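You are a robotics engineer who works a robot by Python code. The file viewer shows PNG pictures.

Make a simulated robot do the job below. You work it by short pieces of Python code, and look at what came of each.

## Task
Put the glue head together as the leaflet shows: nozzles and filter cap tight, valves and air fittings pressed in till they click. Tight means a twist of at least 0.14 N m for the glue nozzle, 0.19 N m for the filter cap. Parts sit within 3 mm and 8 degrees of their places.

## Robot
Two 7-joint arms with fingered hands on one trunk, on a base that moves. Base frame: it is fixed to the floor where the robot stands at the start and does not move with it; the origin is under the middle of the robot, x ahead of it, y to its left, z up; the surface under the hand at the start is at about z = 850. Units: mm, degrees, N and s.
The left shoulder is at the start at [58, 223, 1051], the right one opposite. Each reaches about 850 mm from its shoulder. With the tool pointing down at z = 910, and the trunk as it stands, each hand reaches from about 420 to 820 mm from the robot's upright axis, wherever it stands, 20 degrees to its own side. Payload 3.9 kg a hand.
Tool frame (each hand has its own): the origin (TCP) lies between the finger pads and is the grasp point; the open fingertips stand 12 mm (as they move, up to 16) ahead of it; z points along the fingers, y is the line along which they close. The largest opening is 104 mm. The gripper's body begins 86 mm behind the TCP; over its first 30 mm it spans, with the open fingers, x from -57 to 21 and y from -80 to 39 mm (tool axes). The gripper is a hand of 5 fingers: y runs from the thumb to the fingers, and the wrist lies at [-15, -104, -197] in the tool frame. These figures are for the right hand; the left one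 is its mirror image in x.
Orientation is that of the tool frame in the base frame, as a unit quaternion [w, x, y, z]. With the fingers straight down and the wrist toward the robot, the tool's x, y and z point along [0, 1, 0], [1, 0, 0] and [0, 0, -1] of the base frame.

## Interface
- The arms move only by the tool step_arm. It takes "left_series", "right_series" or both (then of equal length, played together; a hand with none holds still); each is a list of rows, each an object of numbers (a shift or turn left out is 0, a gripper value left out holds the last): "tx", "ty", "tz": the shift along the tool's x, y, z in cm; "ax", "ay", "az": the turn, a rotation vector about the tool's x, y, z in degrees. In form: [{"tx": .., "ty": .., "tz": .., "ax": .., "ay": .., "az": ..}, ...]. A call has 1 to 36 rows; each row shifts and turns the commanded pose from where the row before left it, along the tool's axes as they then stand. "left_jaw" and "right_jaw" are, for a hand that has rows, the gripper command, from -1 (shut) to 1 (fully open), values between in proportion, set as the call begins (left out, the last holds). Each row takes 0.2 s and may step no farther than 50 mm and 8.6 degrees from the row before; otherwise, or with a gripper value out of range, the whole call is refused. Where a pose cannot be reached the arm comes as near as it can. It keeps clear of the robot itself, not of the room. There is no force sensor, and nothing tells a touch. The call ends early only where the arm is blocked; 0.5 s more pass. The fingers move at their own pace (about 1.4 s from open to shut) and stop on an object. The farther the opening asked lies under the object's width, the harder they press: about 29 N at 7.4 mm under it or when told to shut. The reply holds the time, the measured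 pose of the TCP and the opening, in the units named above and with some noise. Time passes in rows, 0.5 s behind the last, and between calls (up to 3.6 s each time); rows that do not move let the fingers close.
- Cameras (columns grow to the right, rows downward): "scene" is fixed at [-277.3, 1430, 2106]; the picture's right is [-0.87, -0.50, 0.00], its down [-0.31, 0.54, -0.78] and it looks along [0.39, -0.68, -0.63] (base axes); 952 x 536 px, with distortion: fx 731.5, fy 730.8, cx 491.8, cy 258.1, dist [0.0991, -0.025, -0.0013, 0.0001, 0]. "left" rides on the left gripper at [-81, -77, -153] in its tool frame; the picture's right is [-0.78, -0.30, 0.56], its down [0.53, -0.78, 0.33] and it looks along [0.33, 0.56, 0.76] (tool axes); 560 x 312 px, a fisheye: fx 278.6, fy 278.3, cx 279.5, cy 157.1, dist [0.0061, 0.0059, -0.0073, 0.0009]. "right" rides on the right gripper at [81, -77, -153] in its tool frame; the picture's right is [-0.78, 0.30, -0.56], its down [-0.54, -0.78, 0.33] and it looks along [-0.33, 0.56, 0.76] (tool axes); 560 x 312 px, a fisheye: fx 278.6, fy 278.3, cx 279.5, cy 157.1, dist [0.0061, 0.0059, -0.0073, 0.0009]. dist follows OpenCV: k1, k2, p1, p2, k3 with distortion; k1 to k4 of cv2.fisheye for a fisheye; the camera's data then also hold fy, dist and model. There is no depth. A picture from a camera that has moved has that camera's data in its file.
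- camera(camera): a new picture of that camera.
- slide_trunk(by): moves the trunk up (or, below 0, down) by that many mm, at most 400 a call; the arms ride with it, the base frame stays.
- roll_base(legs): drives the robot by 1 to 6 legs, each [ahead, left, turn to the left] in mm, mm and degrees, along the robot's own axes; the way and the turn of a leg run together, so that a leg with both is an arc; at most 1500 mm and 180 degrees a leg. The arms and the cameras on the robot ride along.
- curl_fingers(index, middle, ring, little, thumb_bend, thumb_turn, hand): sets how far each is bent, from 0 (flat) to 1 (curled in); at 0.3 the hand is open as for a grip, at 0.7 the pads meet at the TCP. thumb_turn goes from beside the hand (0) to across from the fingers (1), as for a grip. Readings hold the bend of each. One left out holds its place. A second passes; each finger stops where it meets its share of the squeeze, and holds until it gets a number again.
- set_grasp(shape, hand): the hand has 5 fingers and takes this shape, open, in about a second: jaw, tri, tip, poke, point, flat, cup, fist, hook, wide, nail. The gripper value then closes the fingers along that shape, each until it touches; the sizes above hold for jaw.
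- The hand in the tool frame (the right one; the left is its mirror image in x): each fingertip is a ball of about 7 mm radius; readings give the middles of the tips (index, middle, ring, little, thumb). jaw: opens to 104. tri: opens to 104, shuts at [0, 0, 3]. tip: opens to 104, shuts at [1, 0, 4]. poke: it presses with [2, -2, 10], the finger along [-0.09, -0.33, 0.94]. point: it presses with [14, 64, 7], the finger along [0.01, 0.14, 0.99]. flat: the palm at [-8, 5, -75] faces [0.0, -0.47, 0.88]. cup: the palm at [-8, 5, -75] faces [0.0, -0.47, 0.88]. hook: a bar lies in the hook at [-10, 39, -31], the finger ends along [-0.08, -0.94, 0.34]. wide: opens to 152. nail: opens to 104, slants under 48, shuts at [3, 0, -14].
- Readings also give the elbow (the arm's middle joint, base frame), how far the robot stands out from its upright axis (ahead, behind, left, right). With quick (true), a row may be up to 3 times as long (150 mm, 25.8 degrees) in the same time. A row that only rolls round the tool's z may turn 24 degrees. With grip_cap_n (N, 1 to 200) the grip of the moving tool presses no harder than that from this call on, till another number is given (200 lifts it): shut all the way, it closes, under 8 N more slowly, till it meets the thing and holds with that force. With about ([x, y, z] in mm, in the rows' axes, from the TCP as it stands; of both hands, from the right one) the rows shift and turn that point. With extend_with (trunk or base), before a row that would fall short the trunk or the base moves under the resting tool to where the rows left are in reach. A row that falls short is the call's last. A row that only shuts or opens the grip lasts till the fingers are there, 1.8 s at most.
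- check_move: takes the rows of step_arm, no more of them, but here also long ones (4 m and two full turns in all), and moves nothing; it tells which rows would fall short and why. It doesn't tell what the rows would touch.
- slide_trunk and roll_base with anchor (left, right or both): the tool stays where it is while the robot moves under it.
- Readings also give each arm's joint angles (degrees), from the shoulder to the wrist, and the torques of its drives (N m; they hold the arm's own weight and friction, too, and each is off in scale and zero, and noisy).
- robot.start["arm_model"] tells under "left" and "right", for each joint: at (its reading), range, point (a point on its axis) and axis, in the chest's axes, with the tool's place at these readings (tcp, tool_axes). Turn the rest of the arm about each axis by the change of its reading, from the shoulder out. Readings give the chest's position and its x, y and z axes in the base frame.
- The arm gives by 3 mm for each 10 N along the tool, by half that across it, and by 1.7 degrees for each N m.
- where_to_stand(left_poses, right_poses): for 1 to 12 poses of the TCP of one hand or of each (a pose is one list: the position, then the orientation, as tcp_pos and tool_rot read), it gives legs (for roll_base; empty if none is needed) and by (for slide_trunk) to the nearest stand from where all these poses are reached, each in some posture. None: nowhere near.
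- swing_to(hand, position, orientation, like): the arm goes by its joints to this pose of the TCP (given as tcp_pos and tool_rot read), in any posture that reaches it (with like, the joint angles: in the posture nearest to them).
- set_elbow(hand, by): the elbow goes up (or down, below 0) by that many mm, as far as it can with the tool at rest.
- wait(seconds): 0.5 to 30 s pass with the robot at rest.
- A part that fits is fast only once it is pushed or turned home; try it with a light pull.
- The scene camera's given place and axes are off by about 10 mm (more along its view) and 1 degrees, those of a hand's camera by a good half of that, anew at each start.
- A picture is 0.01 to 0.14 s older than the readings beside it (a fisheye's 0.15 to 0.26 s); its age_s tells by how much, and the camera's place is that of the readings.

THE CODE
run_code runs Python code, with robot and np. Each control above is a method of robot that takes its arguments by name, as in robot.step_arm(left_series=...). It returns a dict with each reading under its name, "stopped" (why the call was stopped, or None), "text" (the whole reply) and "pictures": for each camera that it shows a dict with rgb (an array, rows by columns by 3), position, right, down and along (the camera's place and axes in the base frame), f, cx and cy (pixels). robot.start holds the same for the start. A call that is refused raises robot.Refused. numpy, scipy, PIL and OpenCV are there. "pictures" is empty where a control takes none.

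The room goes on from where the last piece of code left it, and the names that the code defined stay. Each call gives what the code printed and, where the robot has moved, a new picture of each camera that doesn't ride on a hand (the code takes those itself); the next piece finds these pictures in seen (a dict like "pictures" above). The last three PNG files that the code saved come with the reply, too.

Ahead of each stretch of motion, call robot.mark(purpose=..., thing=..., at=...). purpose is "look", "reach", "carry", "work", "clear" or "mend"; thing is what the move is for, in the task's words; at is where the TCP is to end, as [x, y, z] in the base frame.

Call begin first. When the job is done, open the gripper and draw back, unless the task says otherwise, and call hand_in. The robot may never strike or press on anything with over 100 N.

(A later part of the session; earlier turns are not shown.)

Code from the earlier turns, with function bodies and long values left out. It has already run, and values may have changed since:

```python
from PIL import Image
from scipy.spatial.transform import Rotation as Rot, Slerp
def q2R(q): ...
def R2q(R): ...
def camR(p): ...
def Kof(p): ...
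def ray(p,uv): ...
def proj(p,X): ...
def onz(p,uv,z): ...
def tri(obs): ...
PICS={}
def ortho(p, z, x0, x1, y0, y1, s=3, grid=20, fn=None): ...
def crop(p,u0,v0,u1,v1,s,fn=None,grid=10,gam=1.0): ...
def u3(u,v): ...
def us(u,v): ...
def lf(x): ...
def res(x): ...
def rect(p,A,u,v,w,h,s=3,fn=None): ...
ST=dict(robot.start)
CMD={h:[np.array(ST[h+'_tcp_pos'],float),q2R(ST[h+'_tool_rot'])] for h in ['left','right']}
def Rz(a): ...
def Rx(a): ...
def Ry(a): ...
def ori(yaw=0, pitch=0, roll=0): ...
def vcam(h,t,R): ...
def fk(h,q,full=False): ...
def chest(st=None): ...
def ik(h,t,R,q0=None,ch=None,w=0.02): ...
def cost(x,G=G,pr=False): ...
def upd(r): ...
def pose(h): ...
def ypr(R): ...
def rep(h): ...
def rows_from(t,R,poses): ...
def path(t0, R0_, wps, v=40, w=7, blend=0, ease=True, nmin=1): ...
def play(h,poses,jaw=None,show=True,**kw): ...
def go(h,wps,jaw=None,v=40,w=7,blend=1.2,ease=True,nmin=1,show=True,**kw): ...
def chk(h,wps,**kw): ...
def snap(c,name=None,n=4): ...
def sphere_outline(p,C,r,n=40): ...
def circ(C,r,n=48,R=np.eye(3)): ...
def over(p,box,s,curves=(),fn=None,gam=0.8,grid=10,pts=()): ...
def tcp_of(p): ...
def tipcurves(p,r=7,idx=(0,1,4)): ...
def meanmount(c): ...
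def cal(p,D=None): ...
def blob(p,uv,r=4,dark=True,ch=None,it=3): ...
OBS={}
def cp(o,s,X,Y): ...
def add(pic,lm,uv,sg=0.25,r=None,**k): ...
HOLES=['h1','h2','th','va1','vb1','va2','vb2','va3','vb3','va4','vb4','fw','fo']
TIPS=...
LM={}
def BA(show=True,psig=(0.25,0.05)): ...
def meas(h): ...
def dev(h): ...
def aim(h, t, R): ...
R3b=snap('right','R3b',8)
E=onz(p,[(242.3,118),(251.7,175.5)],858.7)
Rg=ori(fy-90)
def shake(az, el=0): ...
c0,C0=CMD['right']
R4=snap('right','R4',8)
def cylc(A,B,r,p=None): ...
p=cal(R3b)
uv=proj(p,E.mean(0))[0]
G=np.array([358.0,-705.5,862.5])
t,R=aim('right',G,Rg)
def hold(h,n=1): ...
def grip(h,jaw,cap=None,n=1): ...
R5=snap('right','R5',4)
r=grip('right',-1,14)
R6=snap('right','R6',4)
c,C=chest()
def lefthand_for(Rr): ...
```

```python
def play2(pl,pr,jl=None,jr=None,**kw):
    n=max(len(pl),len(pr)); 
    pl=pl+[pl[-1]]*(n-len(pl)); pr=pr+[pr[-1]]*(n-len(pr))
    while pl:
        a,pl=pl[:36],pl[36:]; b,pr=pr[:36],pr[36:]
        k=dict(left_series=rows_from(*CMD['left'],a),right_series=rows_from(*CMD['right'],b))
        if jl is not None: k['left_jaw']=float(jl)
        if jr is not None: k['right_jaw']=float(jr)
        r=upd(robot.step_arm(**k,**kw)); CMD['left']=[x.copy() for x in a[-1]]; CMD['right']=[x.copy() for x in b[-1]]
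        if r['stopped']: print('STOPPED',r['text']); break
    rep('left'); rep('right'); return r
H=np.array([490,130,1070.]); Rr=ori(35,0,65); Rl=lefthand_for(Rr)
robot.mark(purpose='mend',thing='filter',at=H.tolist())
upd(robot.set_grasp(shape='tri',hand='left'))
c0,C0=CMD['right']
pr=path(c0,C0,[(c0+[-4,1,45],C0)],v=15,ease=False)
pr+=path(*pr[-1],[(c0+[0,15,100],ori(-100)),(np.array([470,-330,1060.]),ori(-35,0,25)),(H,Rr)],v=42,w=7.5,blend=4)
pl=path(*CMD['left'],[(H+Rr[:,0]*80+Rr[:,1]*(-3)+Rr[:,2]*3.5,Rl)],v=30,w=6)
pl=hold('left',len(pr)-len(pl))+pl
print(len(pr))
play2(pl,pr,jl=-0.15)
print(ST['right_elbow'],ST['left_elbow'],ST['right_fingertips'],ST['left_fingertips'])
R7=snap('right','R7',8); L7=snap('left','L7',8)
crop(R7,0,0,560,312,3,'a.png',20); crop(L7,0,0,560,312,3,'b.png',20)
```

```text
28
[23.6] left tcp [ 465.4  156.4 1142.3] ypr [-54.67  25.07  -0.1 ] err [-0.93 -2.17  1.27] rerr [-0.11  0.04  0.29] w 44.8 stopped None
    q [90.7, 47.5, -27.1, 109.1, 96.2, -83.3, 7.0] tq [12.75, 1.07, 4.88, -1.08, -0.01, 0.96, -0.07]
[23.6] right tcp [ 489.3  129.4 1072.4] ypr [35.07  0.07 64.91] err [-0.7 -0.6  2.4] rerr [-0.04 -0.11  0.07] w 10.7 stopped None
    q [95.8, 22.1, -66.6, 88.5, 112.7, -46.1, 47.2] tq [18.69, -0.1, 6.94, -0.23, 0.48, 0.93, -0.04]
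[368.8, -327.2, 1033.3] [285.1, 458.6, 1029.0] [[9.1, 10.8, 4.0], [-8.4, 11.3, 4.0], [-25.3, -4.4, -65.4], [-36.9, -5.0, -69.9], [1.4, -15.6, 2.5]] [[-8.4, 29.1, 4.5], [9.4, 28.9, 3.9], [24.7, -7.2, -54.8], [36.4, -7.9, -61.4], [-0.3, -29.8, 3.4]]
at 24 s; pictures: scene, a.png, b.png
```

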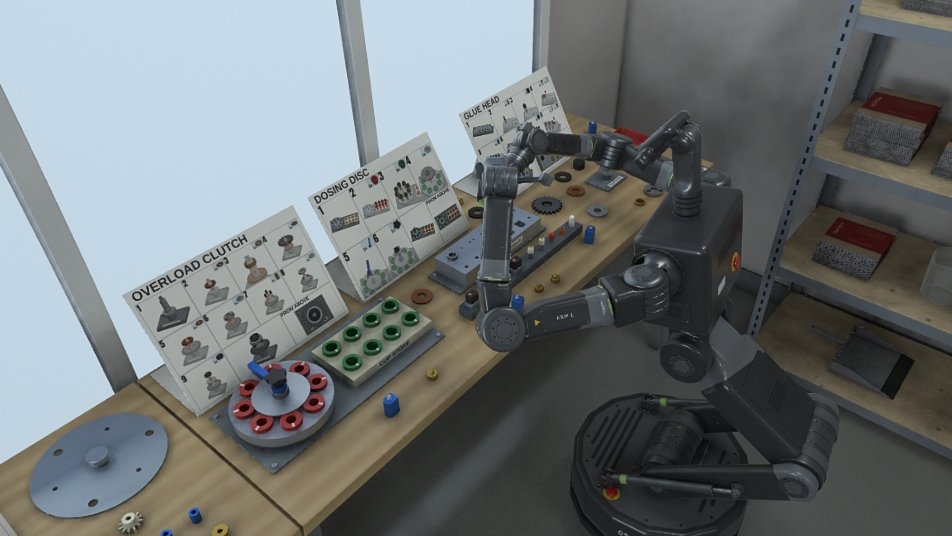

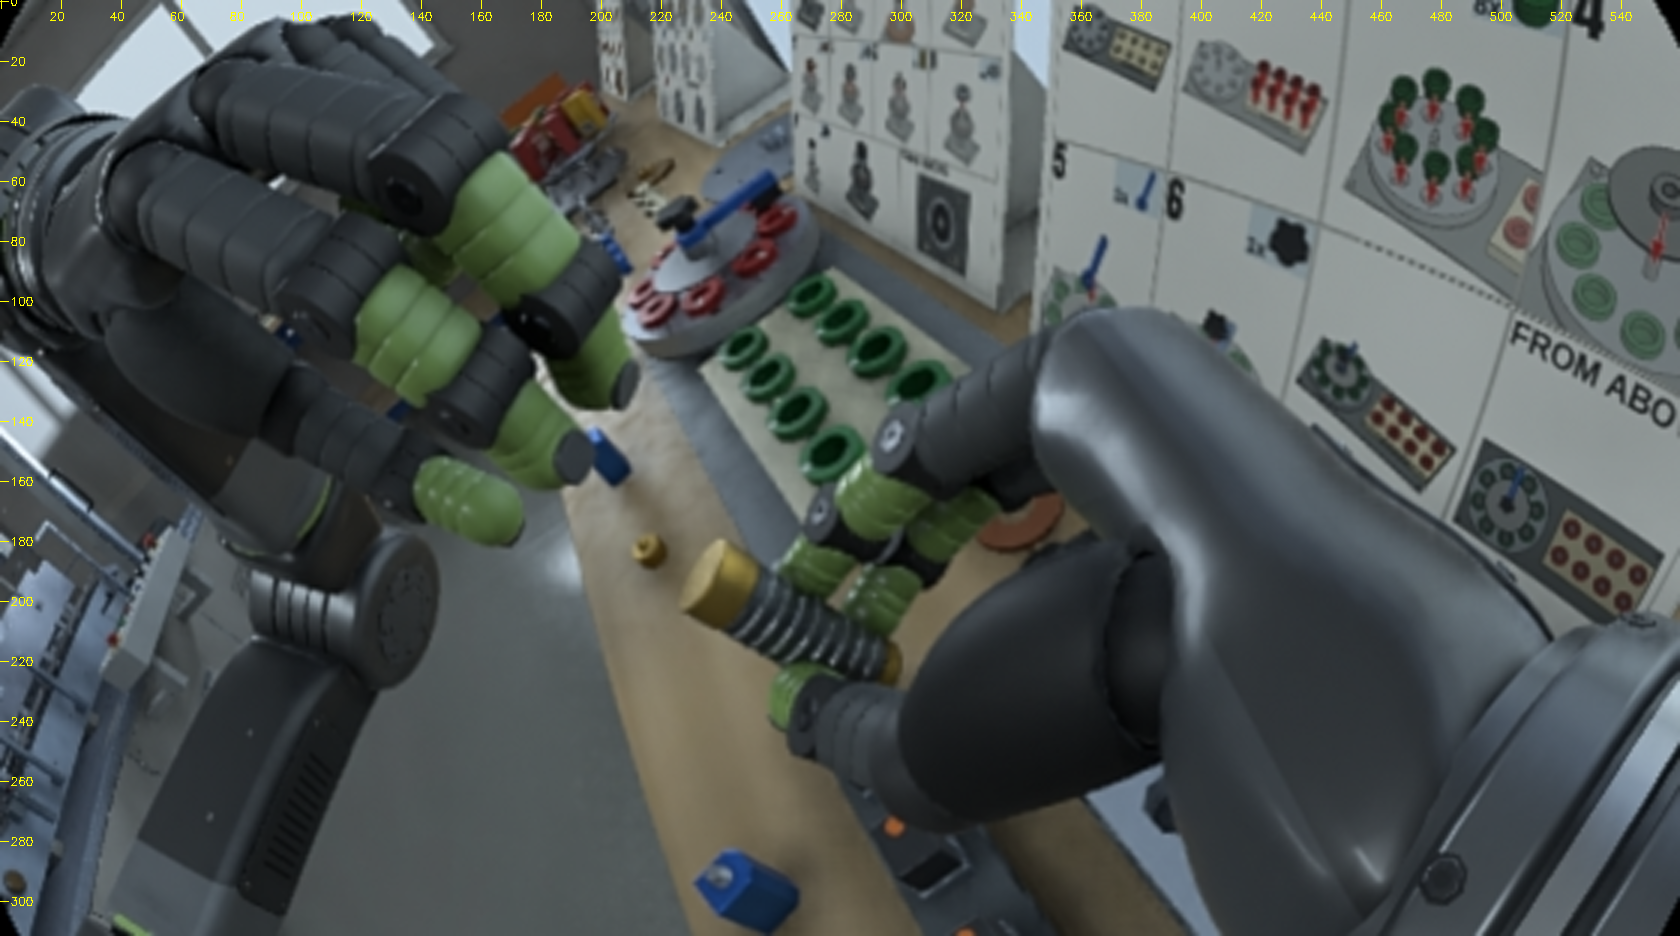

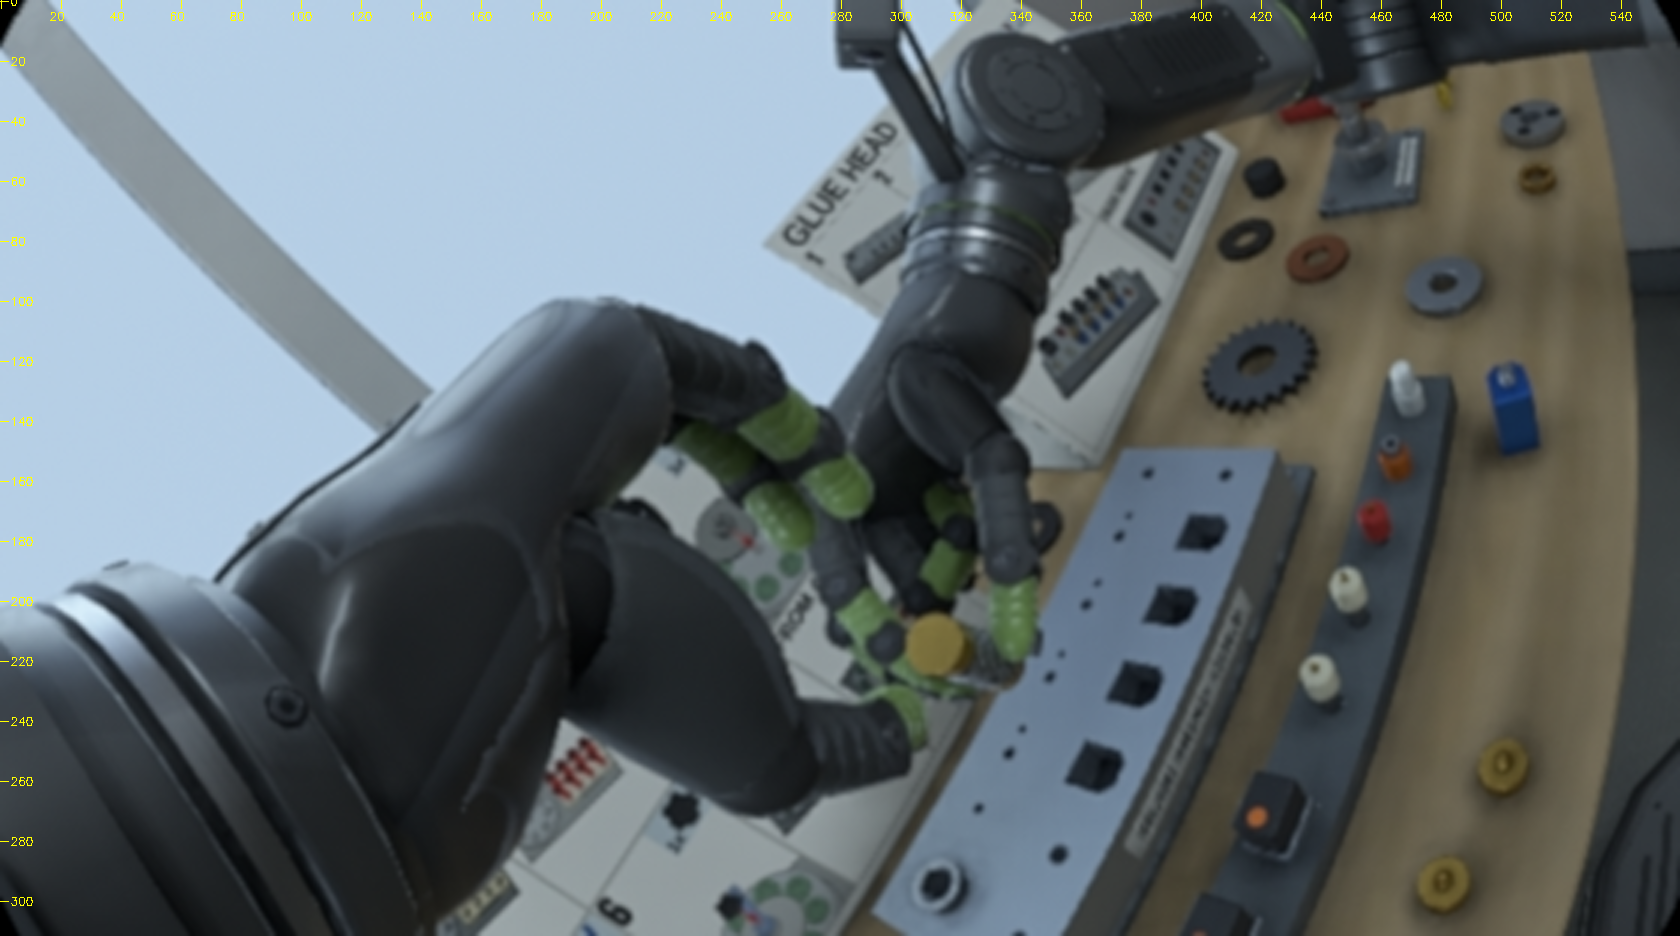

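```python
def auto(pn,names,rmm=None,dark=True,ch=None,sg=.25):
    p=PICS[pn]; q=cal(p)
    for n in names:
        uv=proj(q,LM[n])[0]; D=np.linalg.norm(LM[n]-q['position']); 
        rr=(rmm or {'h':5.2,'t':3.4,'f':4,'d':4.5}.get(n[0],3.7 if n[1]=='a' else 2.6))*278.6/D+1.6
        if not(4<uv[0]<555 and 4<uv[1]<307): continue
        b=blob(p,uv,rr+1,dark,ch,2); b=blob(p,b,rr,dark,ch,3); OBS[(pn,n)]=(b,sg); print(n,(b-uv).round(1),end='; ')
    print()
auto('L7',HOLES[1:]); auto('L7',['d4'],dark=False,ch=[1,0,-.5]); add('L7','boss',u3(937,884),.5); add('L7','cap',u3(1262,170),.7)
add('R7','m2',u3(718,875),1.0); add('R7','d1',u3(895,826),.6)
add('L7','n1',u3(1503,762),.6); add('L7','n2',u3(1444,880),.6); add('R0','n1',u3(337,824),.6); add('R0','n2',u3(261,737),.6); add('L0','n2',u3(1634,502),.7)
TIPS+=[('R3',0,(277.2,170.0),.7),('R3',1,(296.5,182.0),.7),('L7',0,(280.3,162.3),.9),('L7',1,(261.3,173),.9)]
s=BA()
over(R7,(215,165,315,245),12,fn='a.png',grid=5); over(L7,(240,140,360,255),10,fn='b.png',grid=5)
```

```text
h2 [0.4 1.1]; th [0.4 1.1]; va1 [0.3 1. ]; vb1 [0.4 0.9]; va2 [0.6 0.9]; vb2 [0.4 0.9]; va3 [0.6 0.8]; vb3 [0.7 0.8]; va4 [0.7 0.6]; vb4 [0.8 0.6]; fw [0.6 0.8]; fo [0.7 0.7]; 
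d4 [0.9 1.4]; 
left [-2.13  4.5  -4.65 -0.24  0.38  0.14] [0.6  0.75 0.85 0.18 0.13 0.08]
right [-0.21  0.26  6.6   0.15  0.43  0.24] [0.76 0.62 1.01 0.15 0.19 0.1 ]
Z {'blk': np.float64(896.7), 'dots': np.float64(906.4)} [1.9  1.76]
rms 8.446281199834148 big [('L7', 'cap', [-1.0, 0.3]), ('L7', 'n2', [-0.5, -0.5]), ('R0', 'd1', [0.7, 0.8]), ('R0', 'ringA', [-0.7, -0.5]), ('R0', 'm2', [-1.0, -0.3]), ('R0', 'cap', [-0.1, 0.9]), ('R7', 'm2', [1.7, 0.5]), ('R7', 'd1', [-31.5, -60.3]), ('R1', 'tip4', [-0.2, 2.3]), ('L0', 'tip4', [1.4, -1.4]), ('R3', 'tip1', [1.2, 1.9]), ('L7', 'tip1', [1.0, 1.3])]
picdev {}
at 24 s; pictures: a.png, b.png
```

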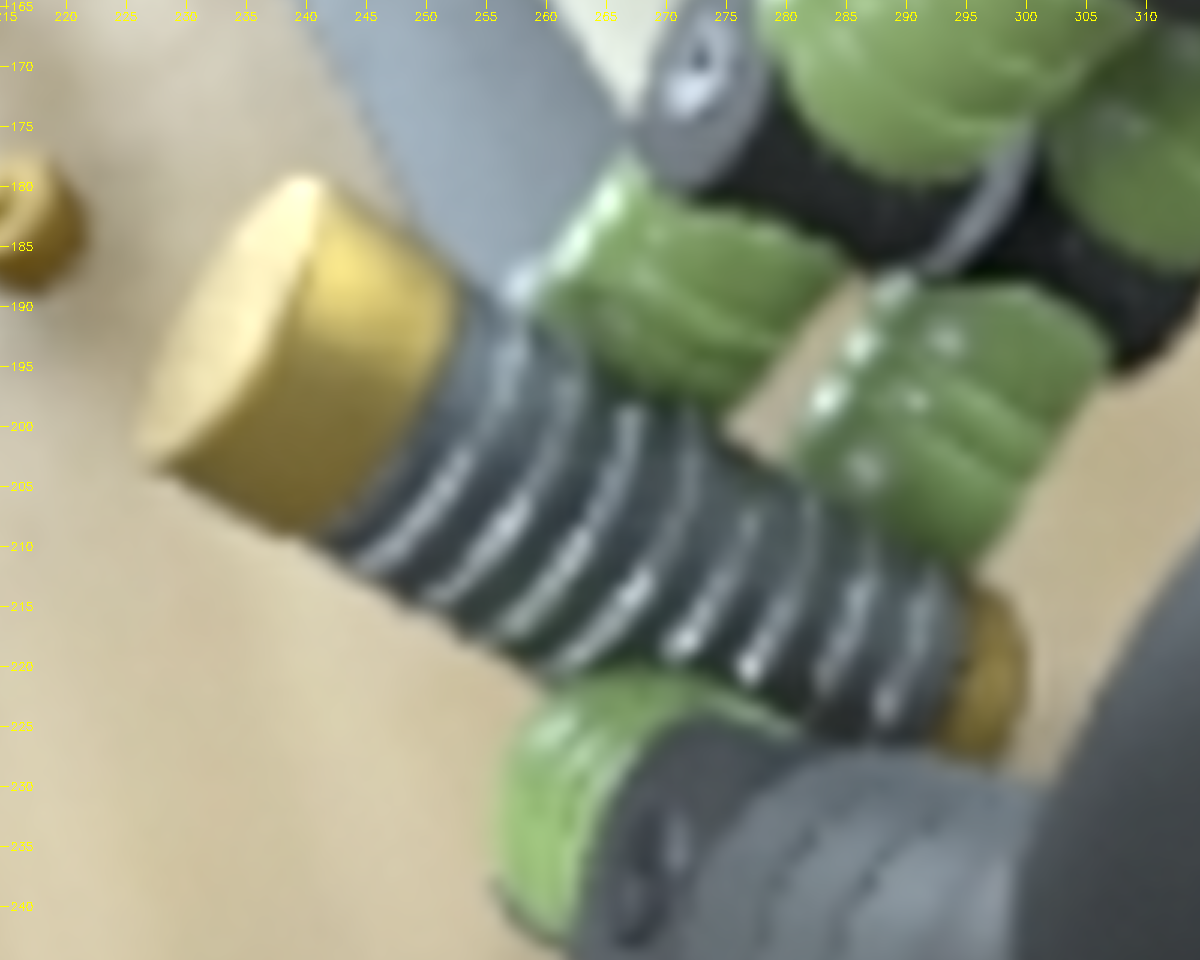

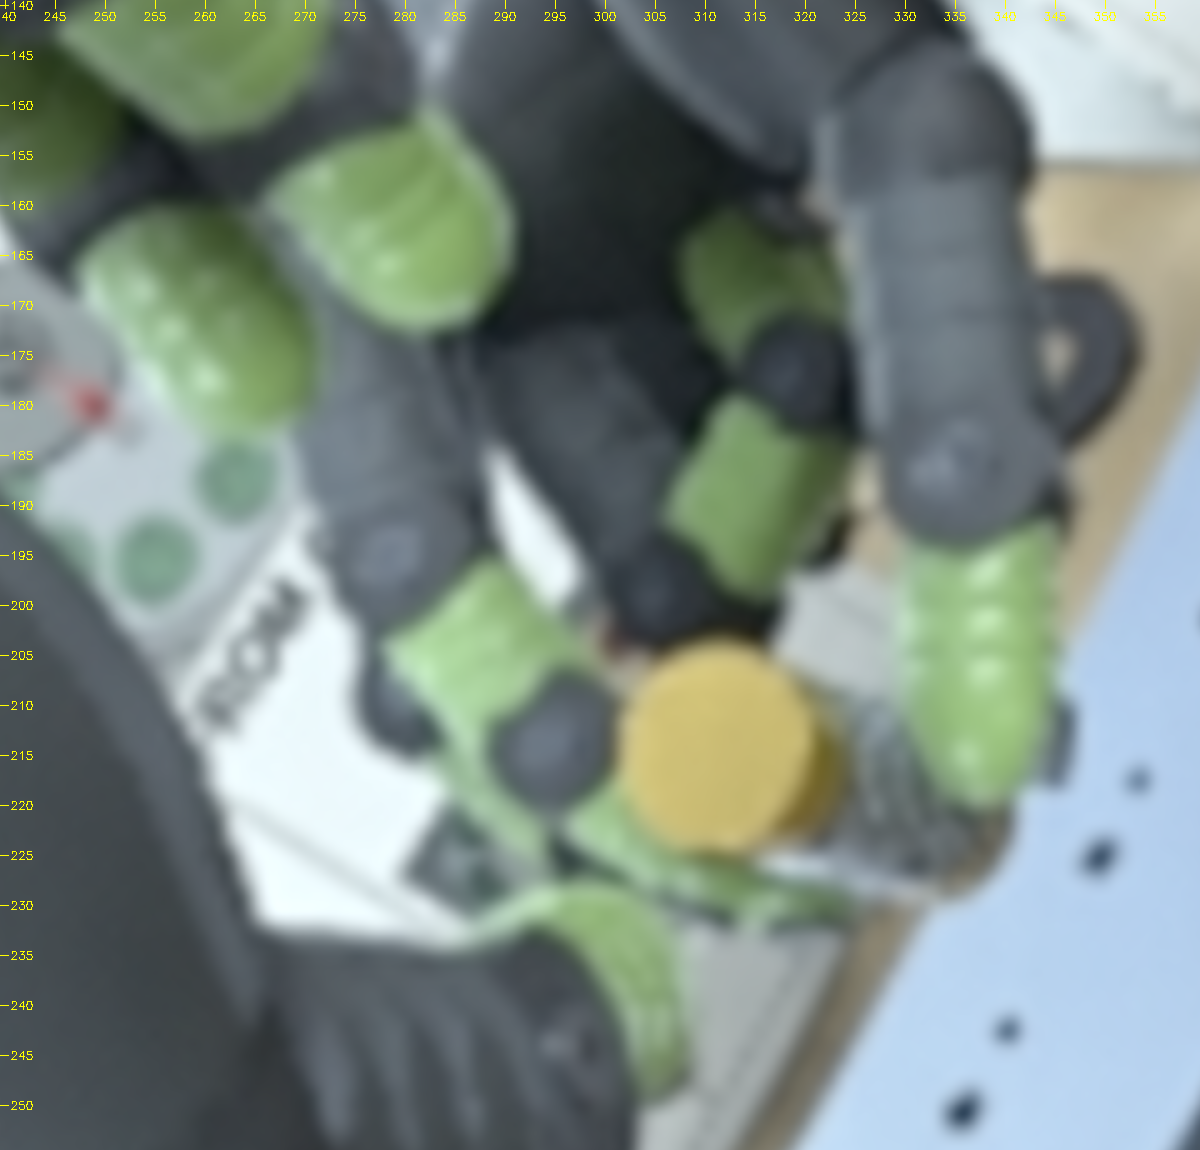

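```python
OBS[('R7','d2')]=OBS.pop(('R7','d1'))
add('R7','ftop',(233.5,191.3),.4); add('L7','ftop',(311.2,214.3),.3)
s=BA()
tr,Rr7=tcp_of(R7); print('top in right tool',Rr7.T@(LM['ftop']-tr))
B,e=tri([(cal(R7),(293.3,222.0)),(cal(L7),(333,221.3))]); print('bottom',Rr7.T@(B-tr),e,np.linalg.norm(B-LM['ftop']))
T=LM['ftop']
a=over(cal(R7),(215,165,315,245),8,cylc(T,B,8.5,cal(R7))); b=over(cal(L7),(270,175,370,255),8,cylc(T,B,8.5,cal(L7)))
Image.fromarray(np.hstack([a,b])).save('a.png')
```

```text
left [-2.38  4.39 -4.22 -0.27  0.4   0.11] [0.58 0.75 0.86 0.18 0.13 0.08]
right [-0.5   0.63  6.93  0.23  0.52  0.24] [0.76 0.56 1.02 0.14 0.19 0.1 ]
Z {'blk': np.float64(895.6), 'dots': np.float64(905.3)} [1.98 1.84]
rms 4.350515637920992 big [('L0', 'ringA', [0.5, -0.5]), ('L7', 'cap', [-0.9, 0.2]), ('L7', 'n2', [-0.6, -0.5]), ('R0', 'd1', [0.5, 0.6]), ('R0', 'ringA', [-0.8, -0.5]), ('R0', 'm2', [-1.2, -0.4]), ('R0', 'cap', [-0.2, 1.1]), ('R7', 'm2', [1.9, 0.6]), ('R7', 'd2', [-14.7, -32.3]), ('R1', 'tip4', [-0.2, 2.4]), ('L0', 'tip4', [1.7, -1.0]), ('R3', 'tip1', [1.2, 1.8]), ('L7', 'tip1', [1.1, 1.3])]
picdev {}
top in right tool [31.4  -1.88  6.14]
bottom [-16.88  -0.6    5.  ] [array([-0.2,  1.6]), array([-1.1,  0.2])] 48.31325699544039
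at 24 s; pictures: a.png
```

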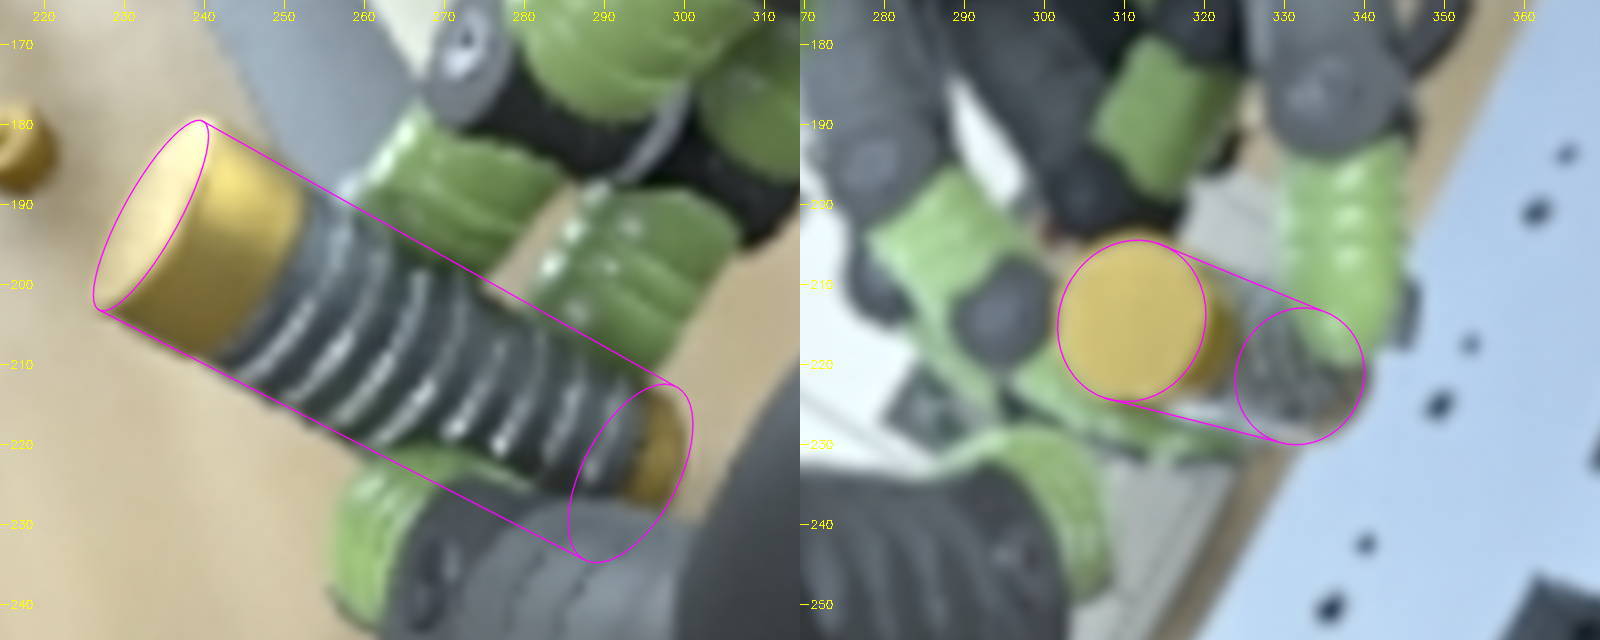

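```python
OBS[('R7','d3')]=OBS.pop(('R7','d2')); s=BA()
T=LM['ftop']; B=tr+Rr7@np.array([-16.5,-1.3,5.4]); axf=(T-B)/np.linalg.norm(T-B)
def align(R,zdir):
    v=np.cross(R[:,2],zdir); a=np.arcsin(np.linalg.norm(v)); return Rot.from_rotvec(v/(np.linalg.norm(v)+1e-12)*a).as_matrix()@R
Rl2=align(tcp_of(L7)[1],-axf); tl=T-axf*1.7-Rl2[:,1]*1.0
robot.mark(purpose='mend',thing='filter',at=tl.tolist())
t,R=aim('left',tl,Rl2)
go('left',[(t+axf*25,R),(t,R)],v=12)
L8=snap('left','L8',4); R8=snap('right','R8',4)
tl8,Rl8=tcp_of(L8); tr8,Rr8=tcp_of(R8)
T8=tr8+Rr8@Rr7.T@(T-tr); B8=tr8+Rr8@Rr7.T@(B-tr); print('top in left',Rl8.T@(T8-tl8),Rl8.T@(B8-tl8))
a=over(cal(R8),(195,140,315,245),7,cylc(T8,B8,8.5,cal(R8))); b=over(cal(L8),(230,145,350,250),7,cylc(T8,B8,8.5,cal(L8)))
Image.fromarray(np.hstack([a,b])).save('a.png')
```

```text
left [-2.37  4.93 -6.05 -0.11  0.42  0.14] [0.58 0.72 0.75 0.17 0.13 0.07]
right [-0.2  -0.08  4.65  0.06  0.4   0.25] [0.74 0.53 0.87 0.13 0.19 0.1 ]
Z {'blk': np.float64(901.4), 'dots': np.float64(911.6)} [1.38 1.09]
rms 0.32409638977120847 big [('L7', 'cap', [-1.0, 0.6]), ('R0', 'd1', [0.6, 0.6]), ('R0', 'cap', [0.3, 0.9]), ('R7', 'd3', [0.4, -0.8]), ('R2', 'tip4', [1.7, -1.3]), ('L0', 'tip4', [1.4, -2.3]), ('R3', 'tip1', [1.1, 1.7]), ('L7', 'tip1', [1.1, 1.2])]
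picdev {}
[25.1] left tcp [ 478.   143.9 1096.9] ypr [-54.79  25.95   0.76] err [ 0.11 -1.3   1.4 ] rerr [0.07 0.2  0.16] w 44.8 stopped None
    q [82.4, 48.4, -27.4, 113.9, 91.9, -77.0, 5.5] tq [11.89, 2.2, 4.96, -0.19, -0.06, 1.15, -0.08]
top in left [ 0.58 -0.41 -1.87] [ 0.78 -0.32 46.11]
at 25 s; pictures: scene, a.png
```

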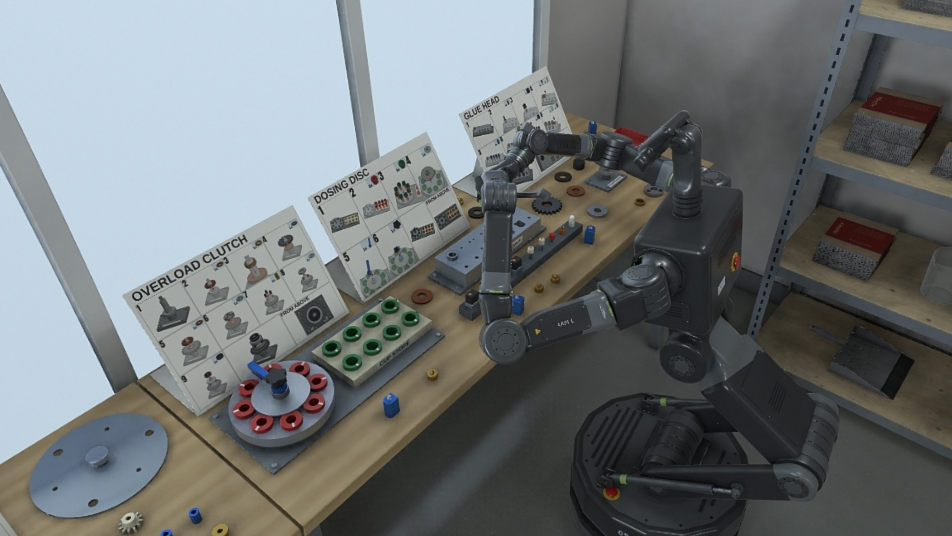

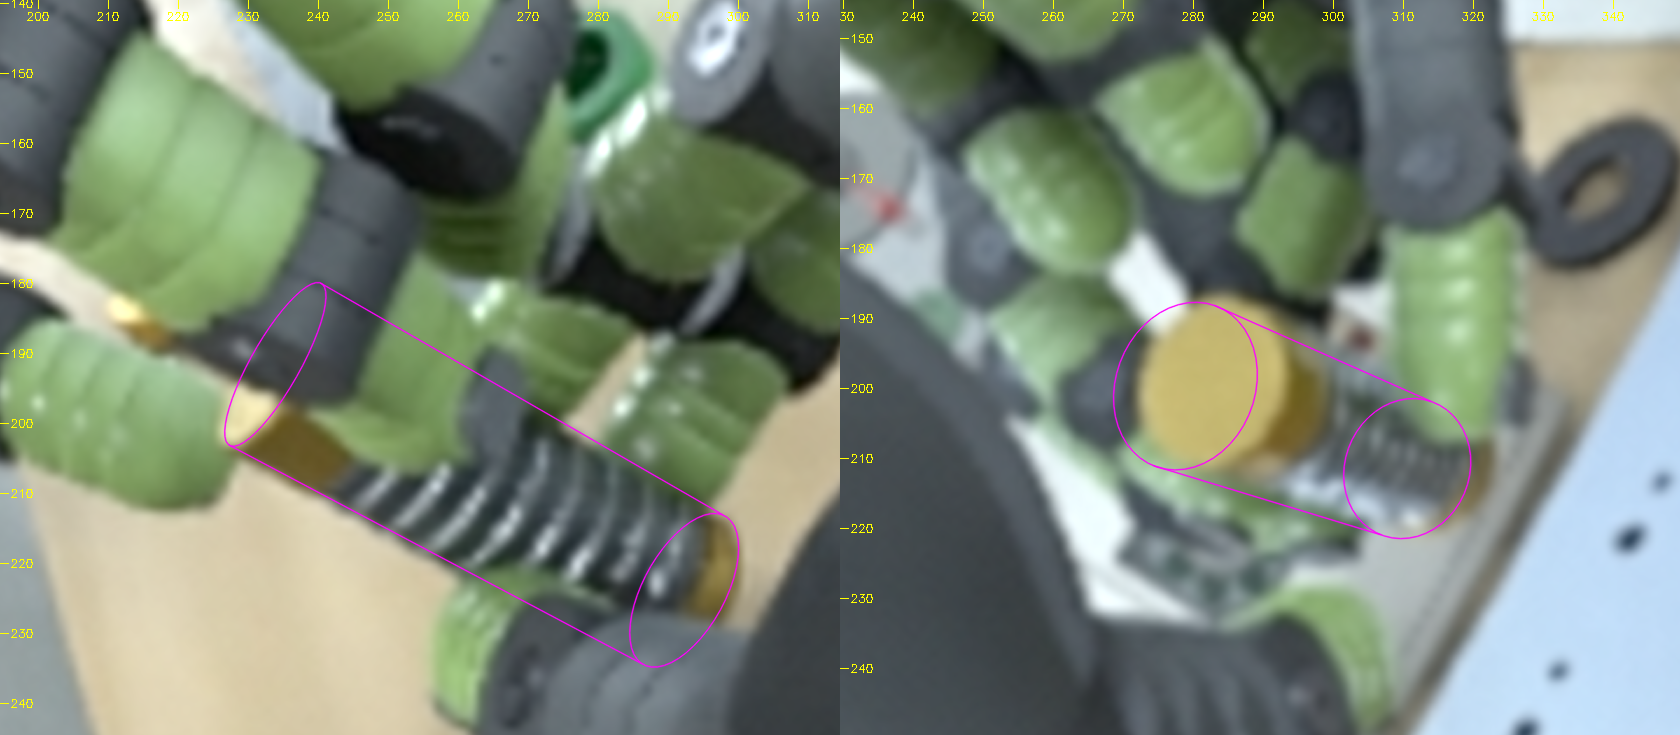

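```python
L8b=snap('left','L8b',4); R8b=snap('right','R8b',4)
print(L8['age_s'],L8b['age_s'],tcp_of(L8)[0],tcp_of(L8b)[0],tcp_of(R8)[0],tcp_of(R8b)[0],tcp_of(R7)[0])
a=over(cal(L8),(230,145,380,250),6,cylc(T8,B8,8.5,cal(L8))); b=over(cal(L8b),(230,145,380,250),6,cylc(T8,B8,8.5,cal(L8b)))
Image.fromarray(np.hstack([a,b])).save('a.png')
auto('L8b',HOLES[2:]); 
crop(L8b,0,0,560,312,3,'b.png',20)
```

```text
0.243 0.243 [ 476.64  141.93 1096.9 ] [ 476.64  141.93 1096.9 ] [ 488.97  128.87 1072.55] [ 488.97  128.87 1072.55] [ 488.71  128.63 1072.8 ]
th [ 1.3 -0.6]; va1 [ 1.3 -0.4]; vb1 [ 1.1 -0.4]; va2 [ 1.  -0.2]; vb2 [1.1 0.1]; va3 [1.  0.1]; vb3 [0.8 0.2]; va4 [0.8 0.2]; vb4 [1.  0.6]; fw [0.8 0.4]; fo [0.6 0.5];
at 25 s; pictures: a.png, b.png
```

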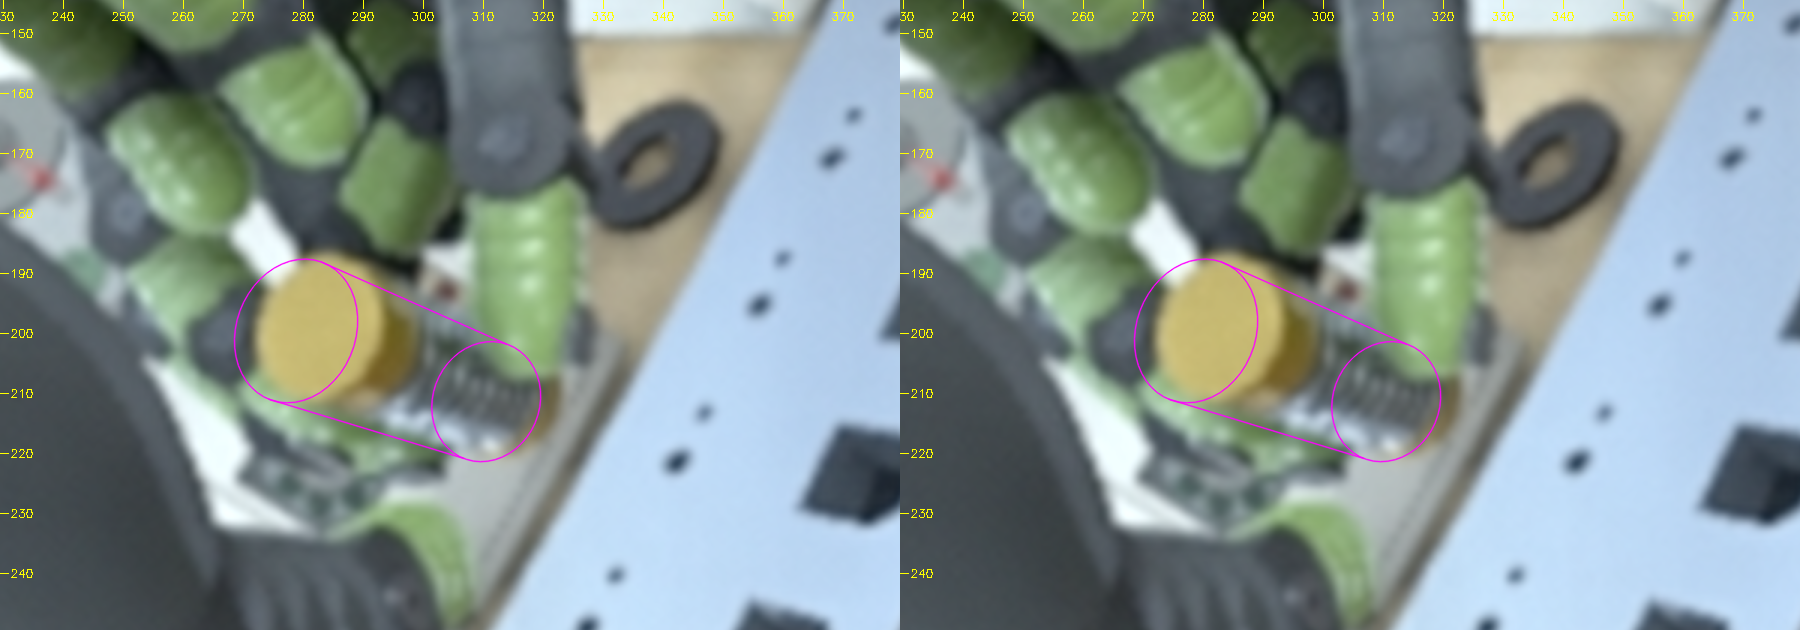

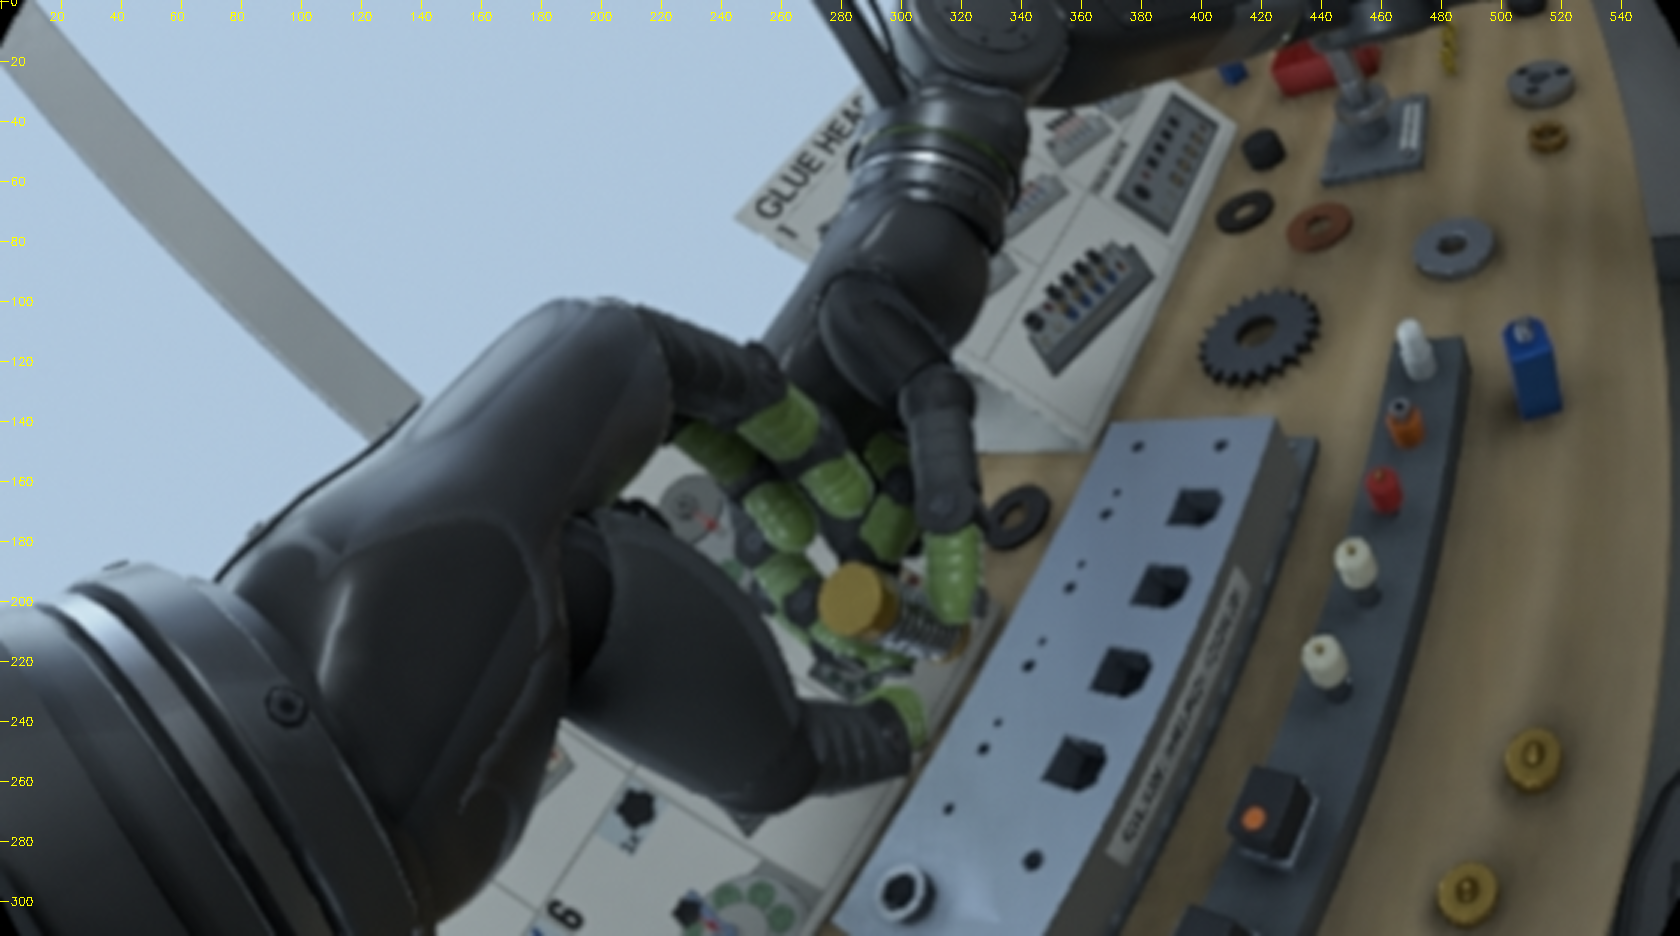

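```python
def settle(s=.5): return upd(robot.wait(seconds=s))
settle(); rep('left'); rep('right')
L8c=snap('left','L8c',4); R8c=snap('right','R8c',4)
print(L8c['age_s'],tcp_of(L8c)[0],ypr(tcp_of(L8c)[1]),ypr(tcp_of(L8b)[1]),tcp_of(R8c)[0])
a=over(cal(L8b),(230,145,380,250),6,cylc(T8,B8,8.5,cal(L8b))); b=over(cal(L8c),(230,145,380,250),6,cylc(T8,B8,8.5,cal(L8c)))
Image.fromarray(np.hstack([a,b])).save('a.png')
auto('L8c',HOLES[2:]); print([ (OBS[('L8c',n)][0]-OBS[('L8b',n)][0]).round(2) for n in HOLES[2:6]])
```

```text
[25.6] left tcp [ 477.8  143.9 1097.1] ypr [-54.92  25.9    0.67] err [-0.09 -1.3   1.6 ] rerr [ 0.07  0.29 -0.01] w 44.8 stopped None
    q [82.4, 48.4, -27.3, 113.9, 92.0, -77.0, 5.5] tq [12.62, 2.46, 5.22, -0.79, 0.01, 1.01, -0.02]
[25.6] right tcp [ 489.5  129.6 1072.1] ypr [35.22 -0.08 64.76] err [-0.5 -0.4  2.1] rerr [-0.24 -0.07  0.22] w 10.5 stopped None
    q [95.8, 22.0, -66.6, 88.5, 112.7, -46.2, 47.2] tq [18.09, 0.32, 7.0, 0.41, 0.55, 0.92, 0.02]
0.22 [ 476.43  141.88 1097.12] [-54.9   25.99   0.56] [-54.88  25.98   0.55] [ 488.89  128.77 1072.55]
th [ 0.3 -0.5]; va1 [ 0.3 -0.4]; vb1 [ 0.4 -0.5]; va2 [ 0.3 -0.4]; vb2 [ 0.3 -0.3]; va3 [ 0.5 -0.4]; vb3 [ 0.6 -0.5]; va4 [ 0.4 -0.4]; vb4 [ 0.3 -0.2]; fw [ 0.4 -0.3]; fo [ 0.4 -0.3]; 
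[array([-1.06,  0.28]), array([-1.06,  0.12]), array([-0.8 , -0.04]), array([-0.77, -0.02])]
at 26 s; pictures: scene, a.png
```

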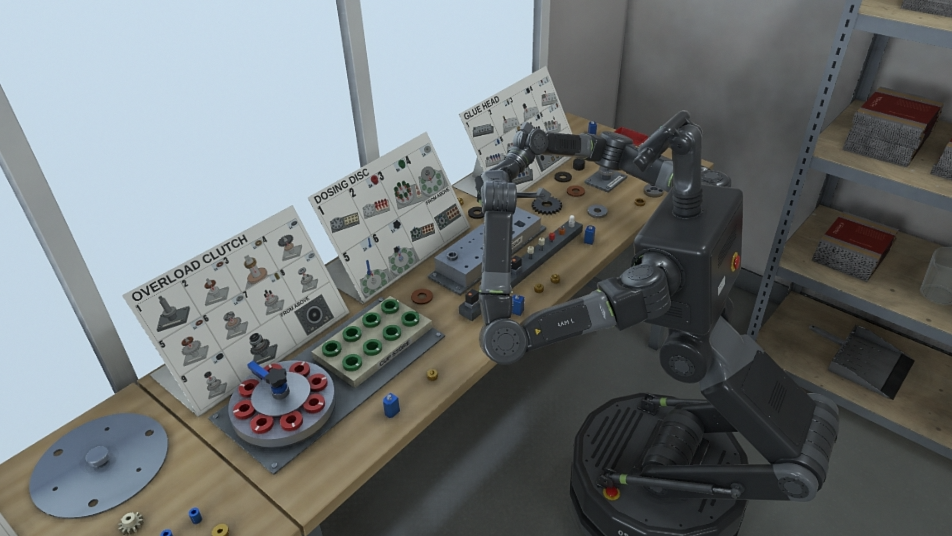

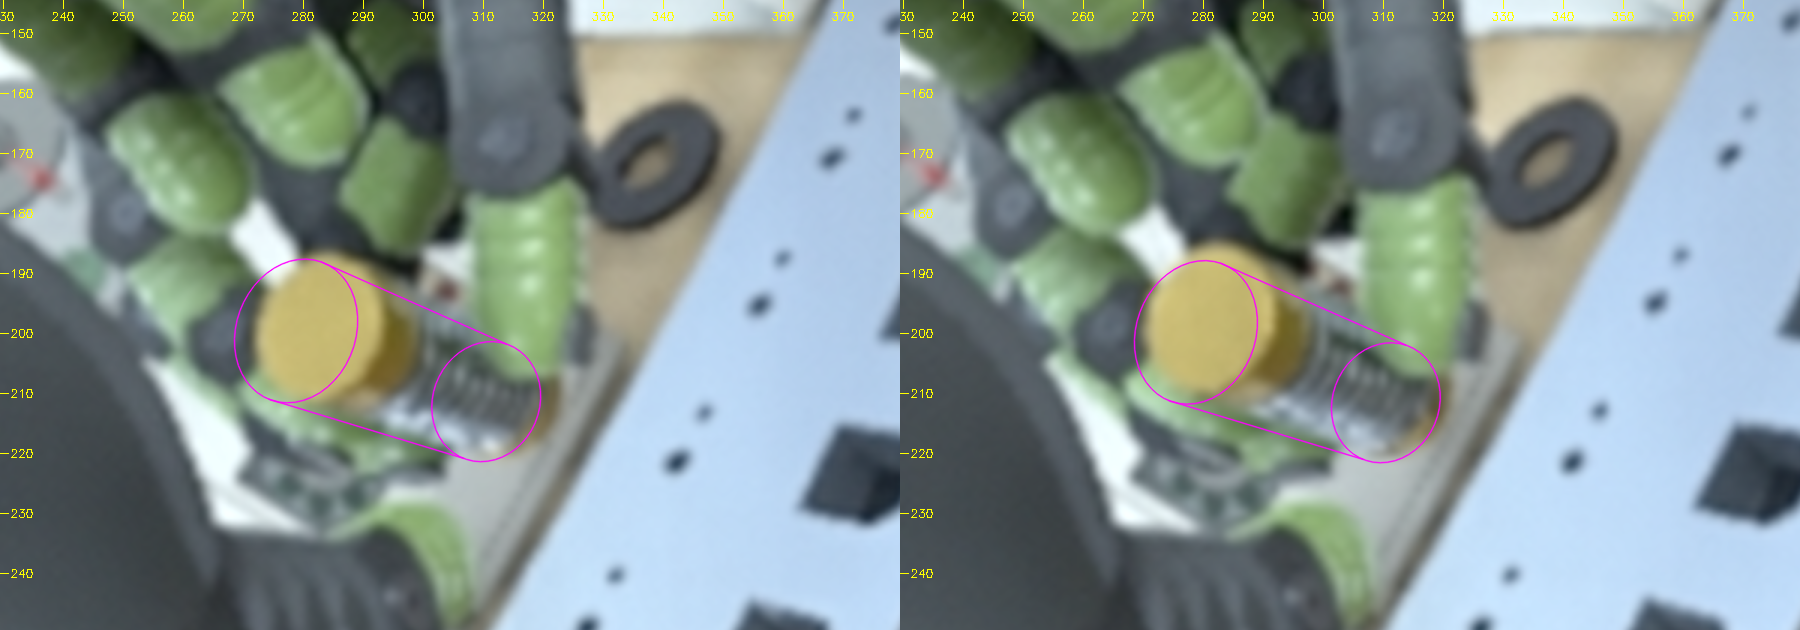

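```python
for n,p in PICS.items():
    if p['cam']=='scene': continue
    t,R=tcp_of(p); print(n,p['R'].T@(p['position']-p['tcp']),np.degrees(Rot.from_matrix(p['R'].T@R).as_rotvec()),' base diff',t-p['tcp'],np.degrees(Rot.from_matrix(R@p['R'].T).as_rotvec()))
```

```text
L0 [ -82.02  -75.72 -154.18] [-0.05  0.09 -0.14]  base diff [ 0.92 -0.59  1.17] [ 0.09 -0.05  0.14]
R0 [  80.68  -76.87 -153.48] [ 0.01 -0.11 -0.14]  base diff [-0.02 -0.43  0.42] [-0.11  0.01  0.14]
R1 [  81.16  -75.98 -152.29] [0.05 0.08 0.04]  base diff [ 1.07  0.1  -0.65] [ 0.1  -0.    0.01]
R2 [  81.22  -76.59 -154.28] [-0.06  0.03  0.1 ]  base diff [ 0.21 -0.    1.12] [-0.03 -0.06 -0.1 ]
R3 [  81.76  -76.05 -153.12] [-0.07  0.01  0.1 ]  base diff [ 0.93 -0.21  0.  ] [-0.06 -0.05 -0.1 ]
R3b [  81.75  -76.05 -153.12] [-0.08  0.01  0.1 ]  base diff [ 0.91 -0.21  0.01] [-0.06 -0.05 -0.1 ]
R4 [  83.36  -75.93 -152.81] [-0.03 -0.02  0.11]  base diff [ 1.76 -1.42 -0.32] [-0.02  0.03 -0.11]
R5 [  82.19  -76.97 -151.51] [-0.03  0.06  0.06]  base diff [ 1.3  -0.19 -1.74] [-0.05 -0.05 -0.06]
R6 [  82.22  -76.88 -151.51] [-0.02  0.06  0.05]  base diff [ 1.31 -0.3  -1.75] [-0.04 -0.05 -0.05]
R7 [  81.47  -77.12 -153.77] [ 0.12 -0.02  0.13]  base diff [-0.59 -0.77  0.4 ] [-0.11  0.12  0.06]
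L7 [ -81.74  -76.68 -153.62] [ 0.14 -0.05 -0.14]  base diff [-0.88  0.07 -0.07] [0.05 0.16 0.11]
L8 [ -82.5   -76.16 -153.16] [-0.03 -0.24  0.08]  base diff [-1.36 -1.97  0.  ] [-0.13  0.13 -0.18]
R8 [  81.23  -77.55 -153.69] [-0.05  0.07  0.1 ]  base diff [-0.53 -0.73  0.45] [ 0.02  0.09 -0.09]
L8b [ -82.5   -76.16 -153.16] [-0.03 -0.24  0.08]  base diff [-1.36 -1.97  0.  ] [-0.13  0.13 -0.18]
R8b [  81.23  -77.55 -153.69] [-0.05  0.07  0.1 ]  base diff [-0.53 -0.73  0.45] [ 0.02  0.09 -0.09]
L8c [ -83.03  -76.12 -152.9 ] [-0.09 -0.11 -0.02]  base diff [-1.37 -2.02  0.02] [-0.13  0.03 -0.03]
R8c [  81.22  -77.69 -153.71] [-0.05  0.07  0.09]  base diff [-0.61 -0.83  0.45] [ 0.02  0.09 -0.09]
at 26 s; pictures: none, as the robot has not moved
```

```python
for k in [k for k in OBS if k[0]=='L8b']: del OBS[k]
def nudge(h,d,n=1,R=None): 
    c,C=CMD[h]; return [(c+np.array(d,float)*(i+1)/n,C if R is None else R) for i in range(n)]
ps=nudge('left',CMD['left'][1]@[-1.2,0,0.5])
r=play('left',ps+ps,-1,grip_cap_n=14); print(ST['left_fingertips'])
L9=snap('left','L9',4); R9=snap('right','R9',4)
a=over(cal(R9),(195,140,315,245),7); b=over(cal(L9),(230,145,350,250),7)
Image.fromarray(np.hstack([a,b])).save('a.png')
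```

```text
[26.5] left tcp [ 477.   142.6 1096. ] ypr [-54.92  25.9    0.67] err [-0.04 -1.73  0.97] rerr [ 0.07  0.29 -0.01] w 28.2 stopped None
    q [82.4, 48.4, -27.4, 114.1, 91.9, -77.0, 5.7] tq [11.82, 2.66, 5.17, -0.83, -0.03, 1.01, -0.05]
[[-8.6, 20.0, 4.3], [9.4, 18.4, 4.3], [24.7, -7.2, -54.8], [36.4, -7.9, -61.4], [0.8, -21.7, 3.3]]
at 27 s; pictures: scene, a.png
```

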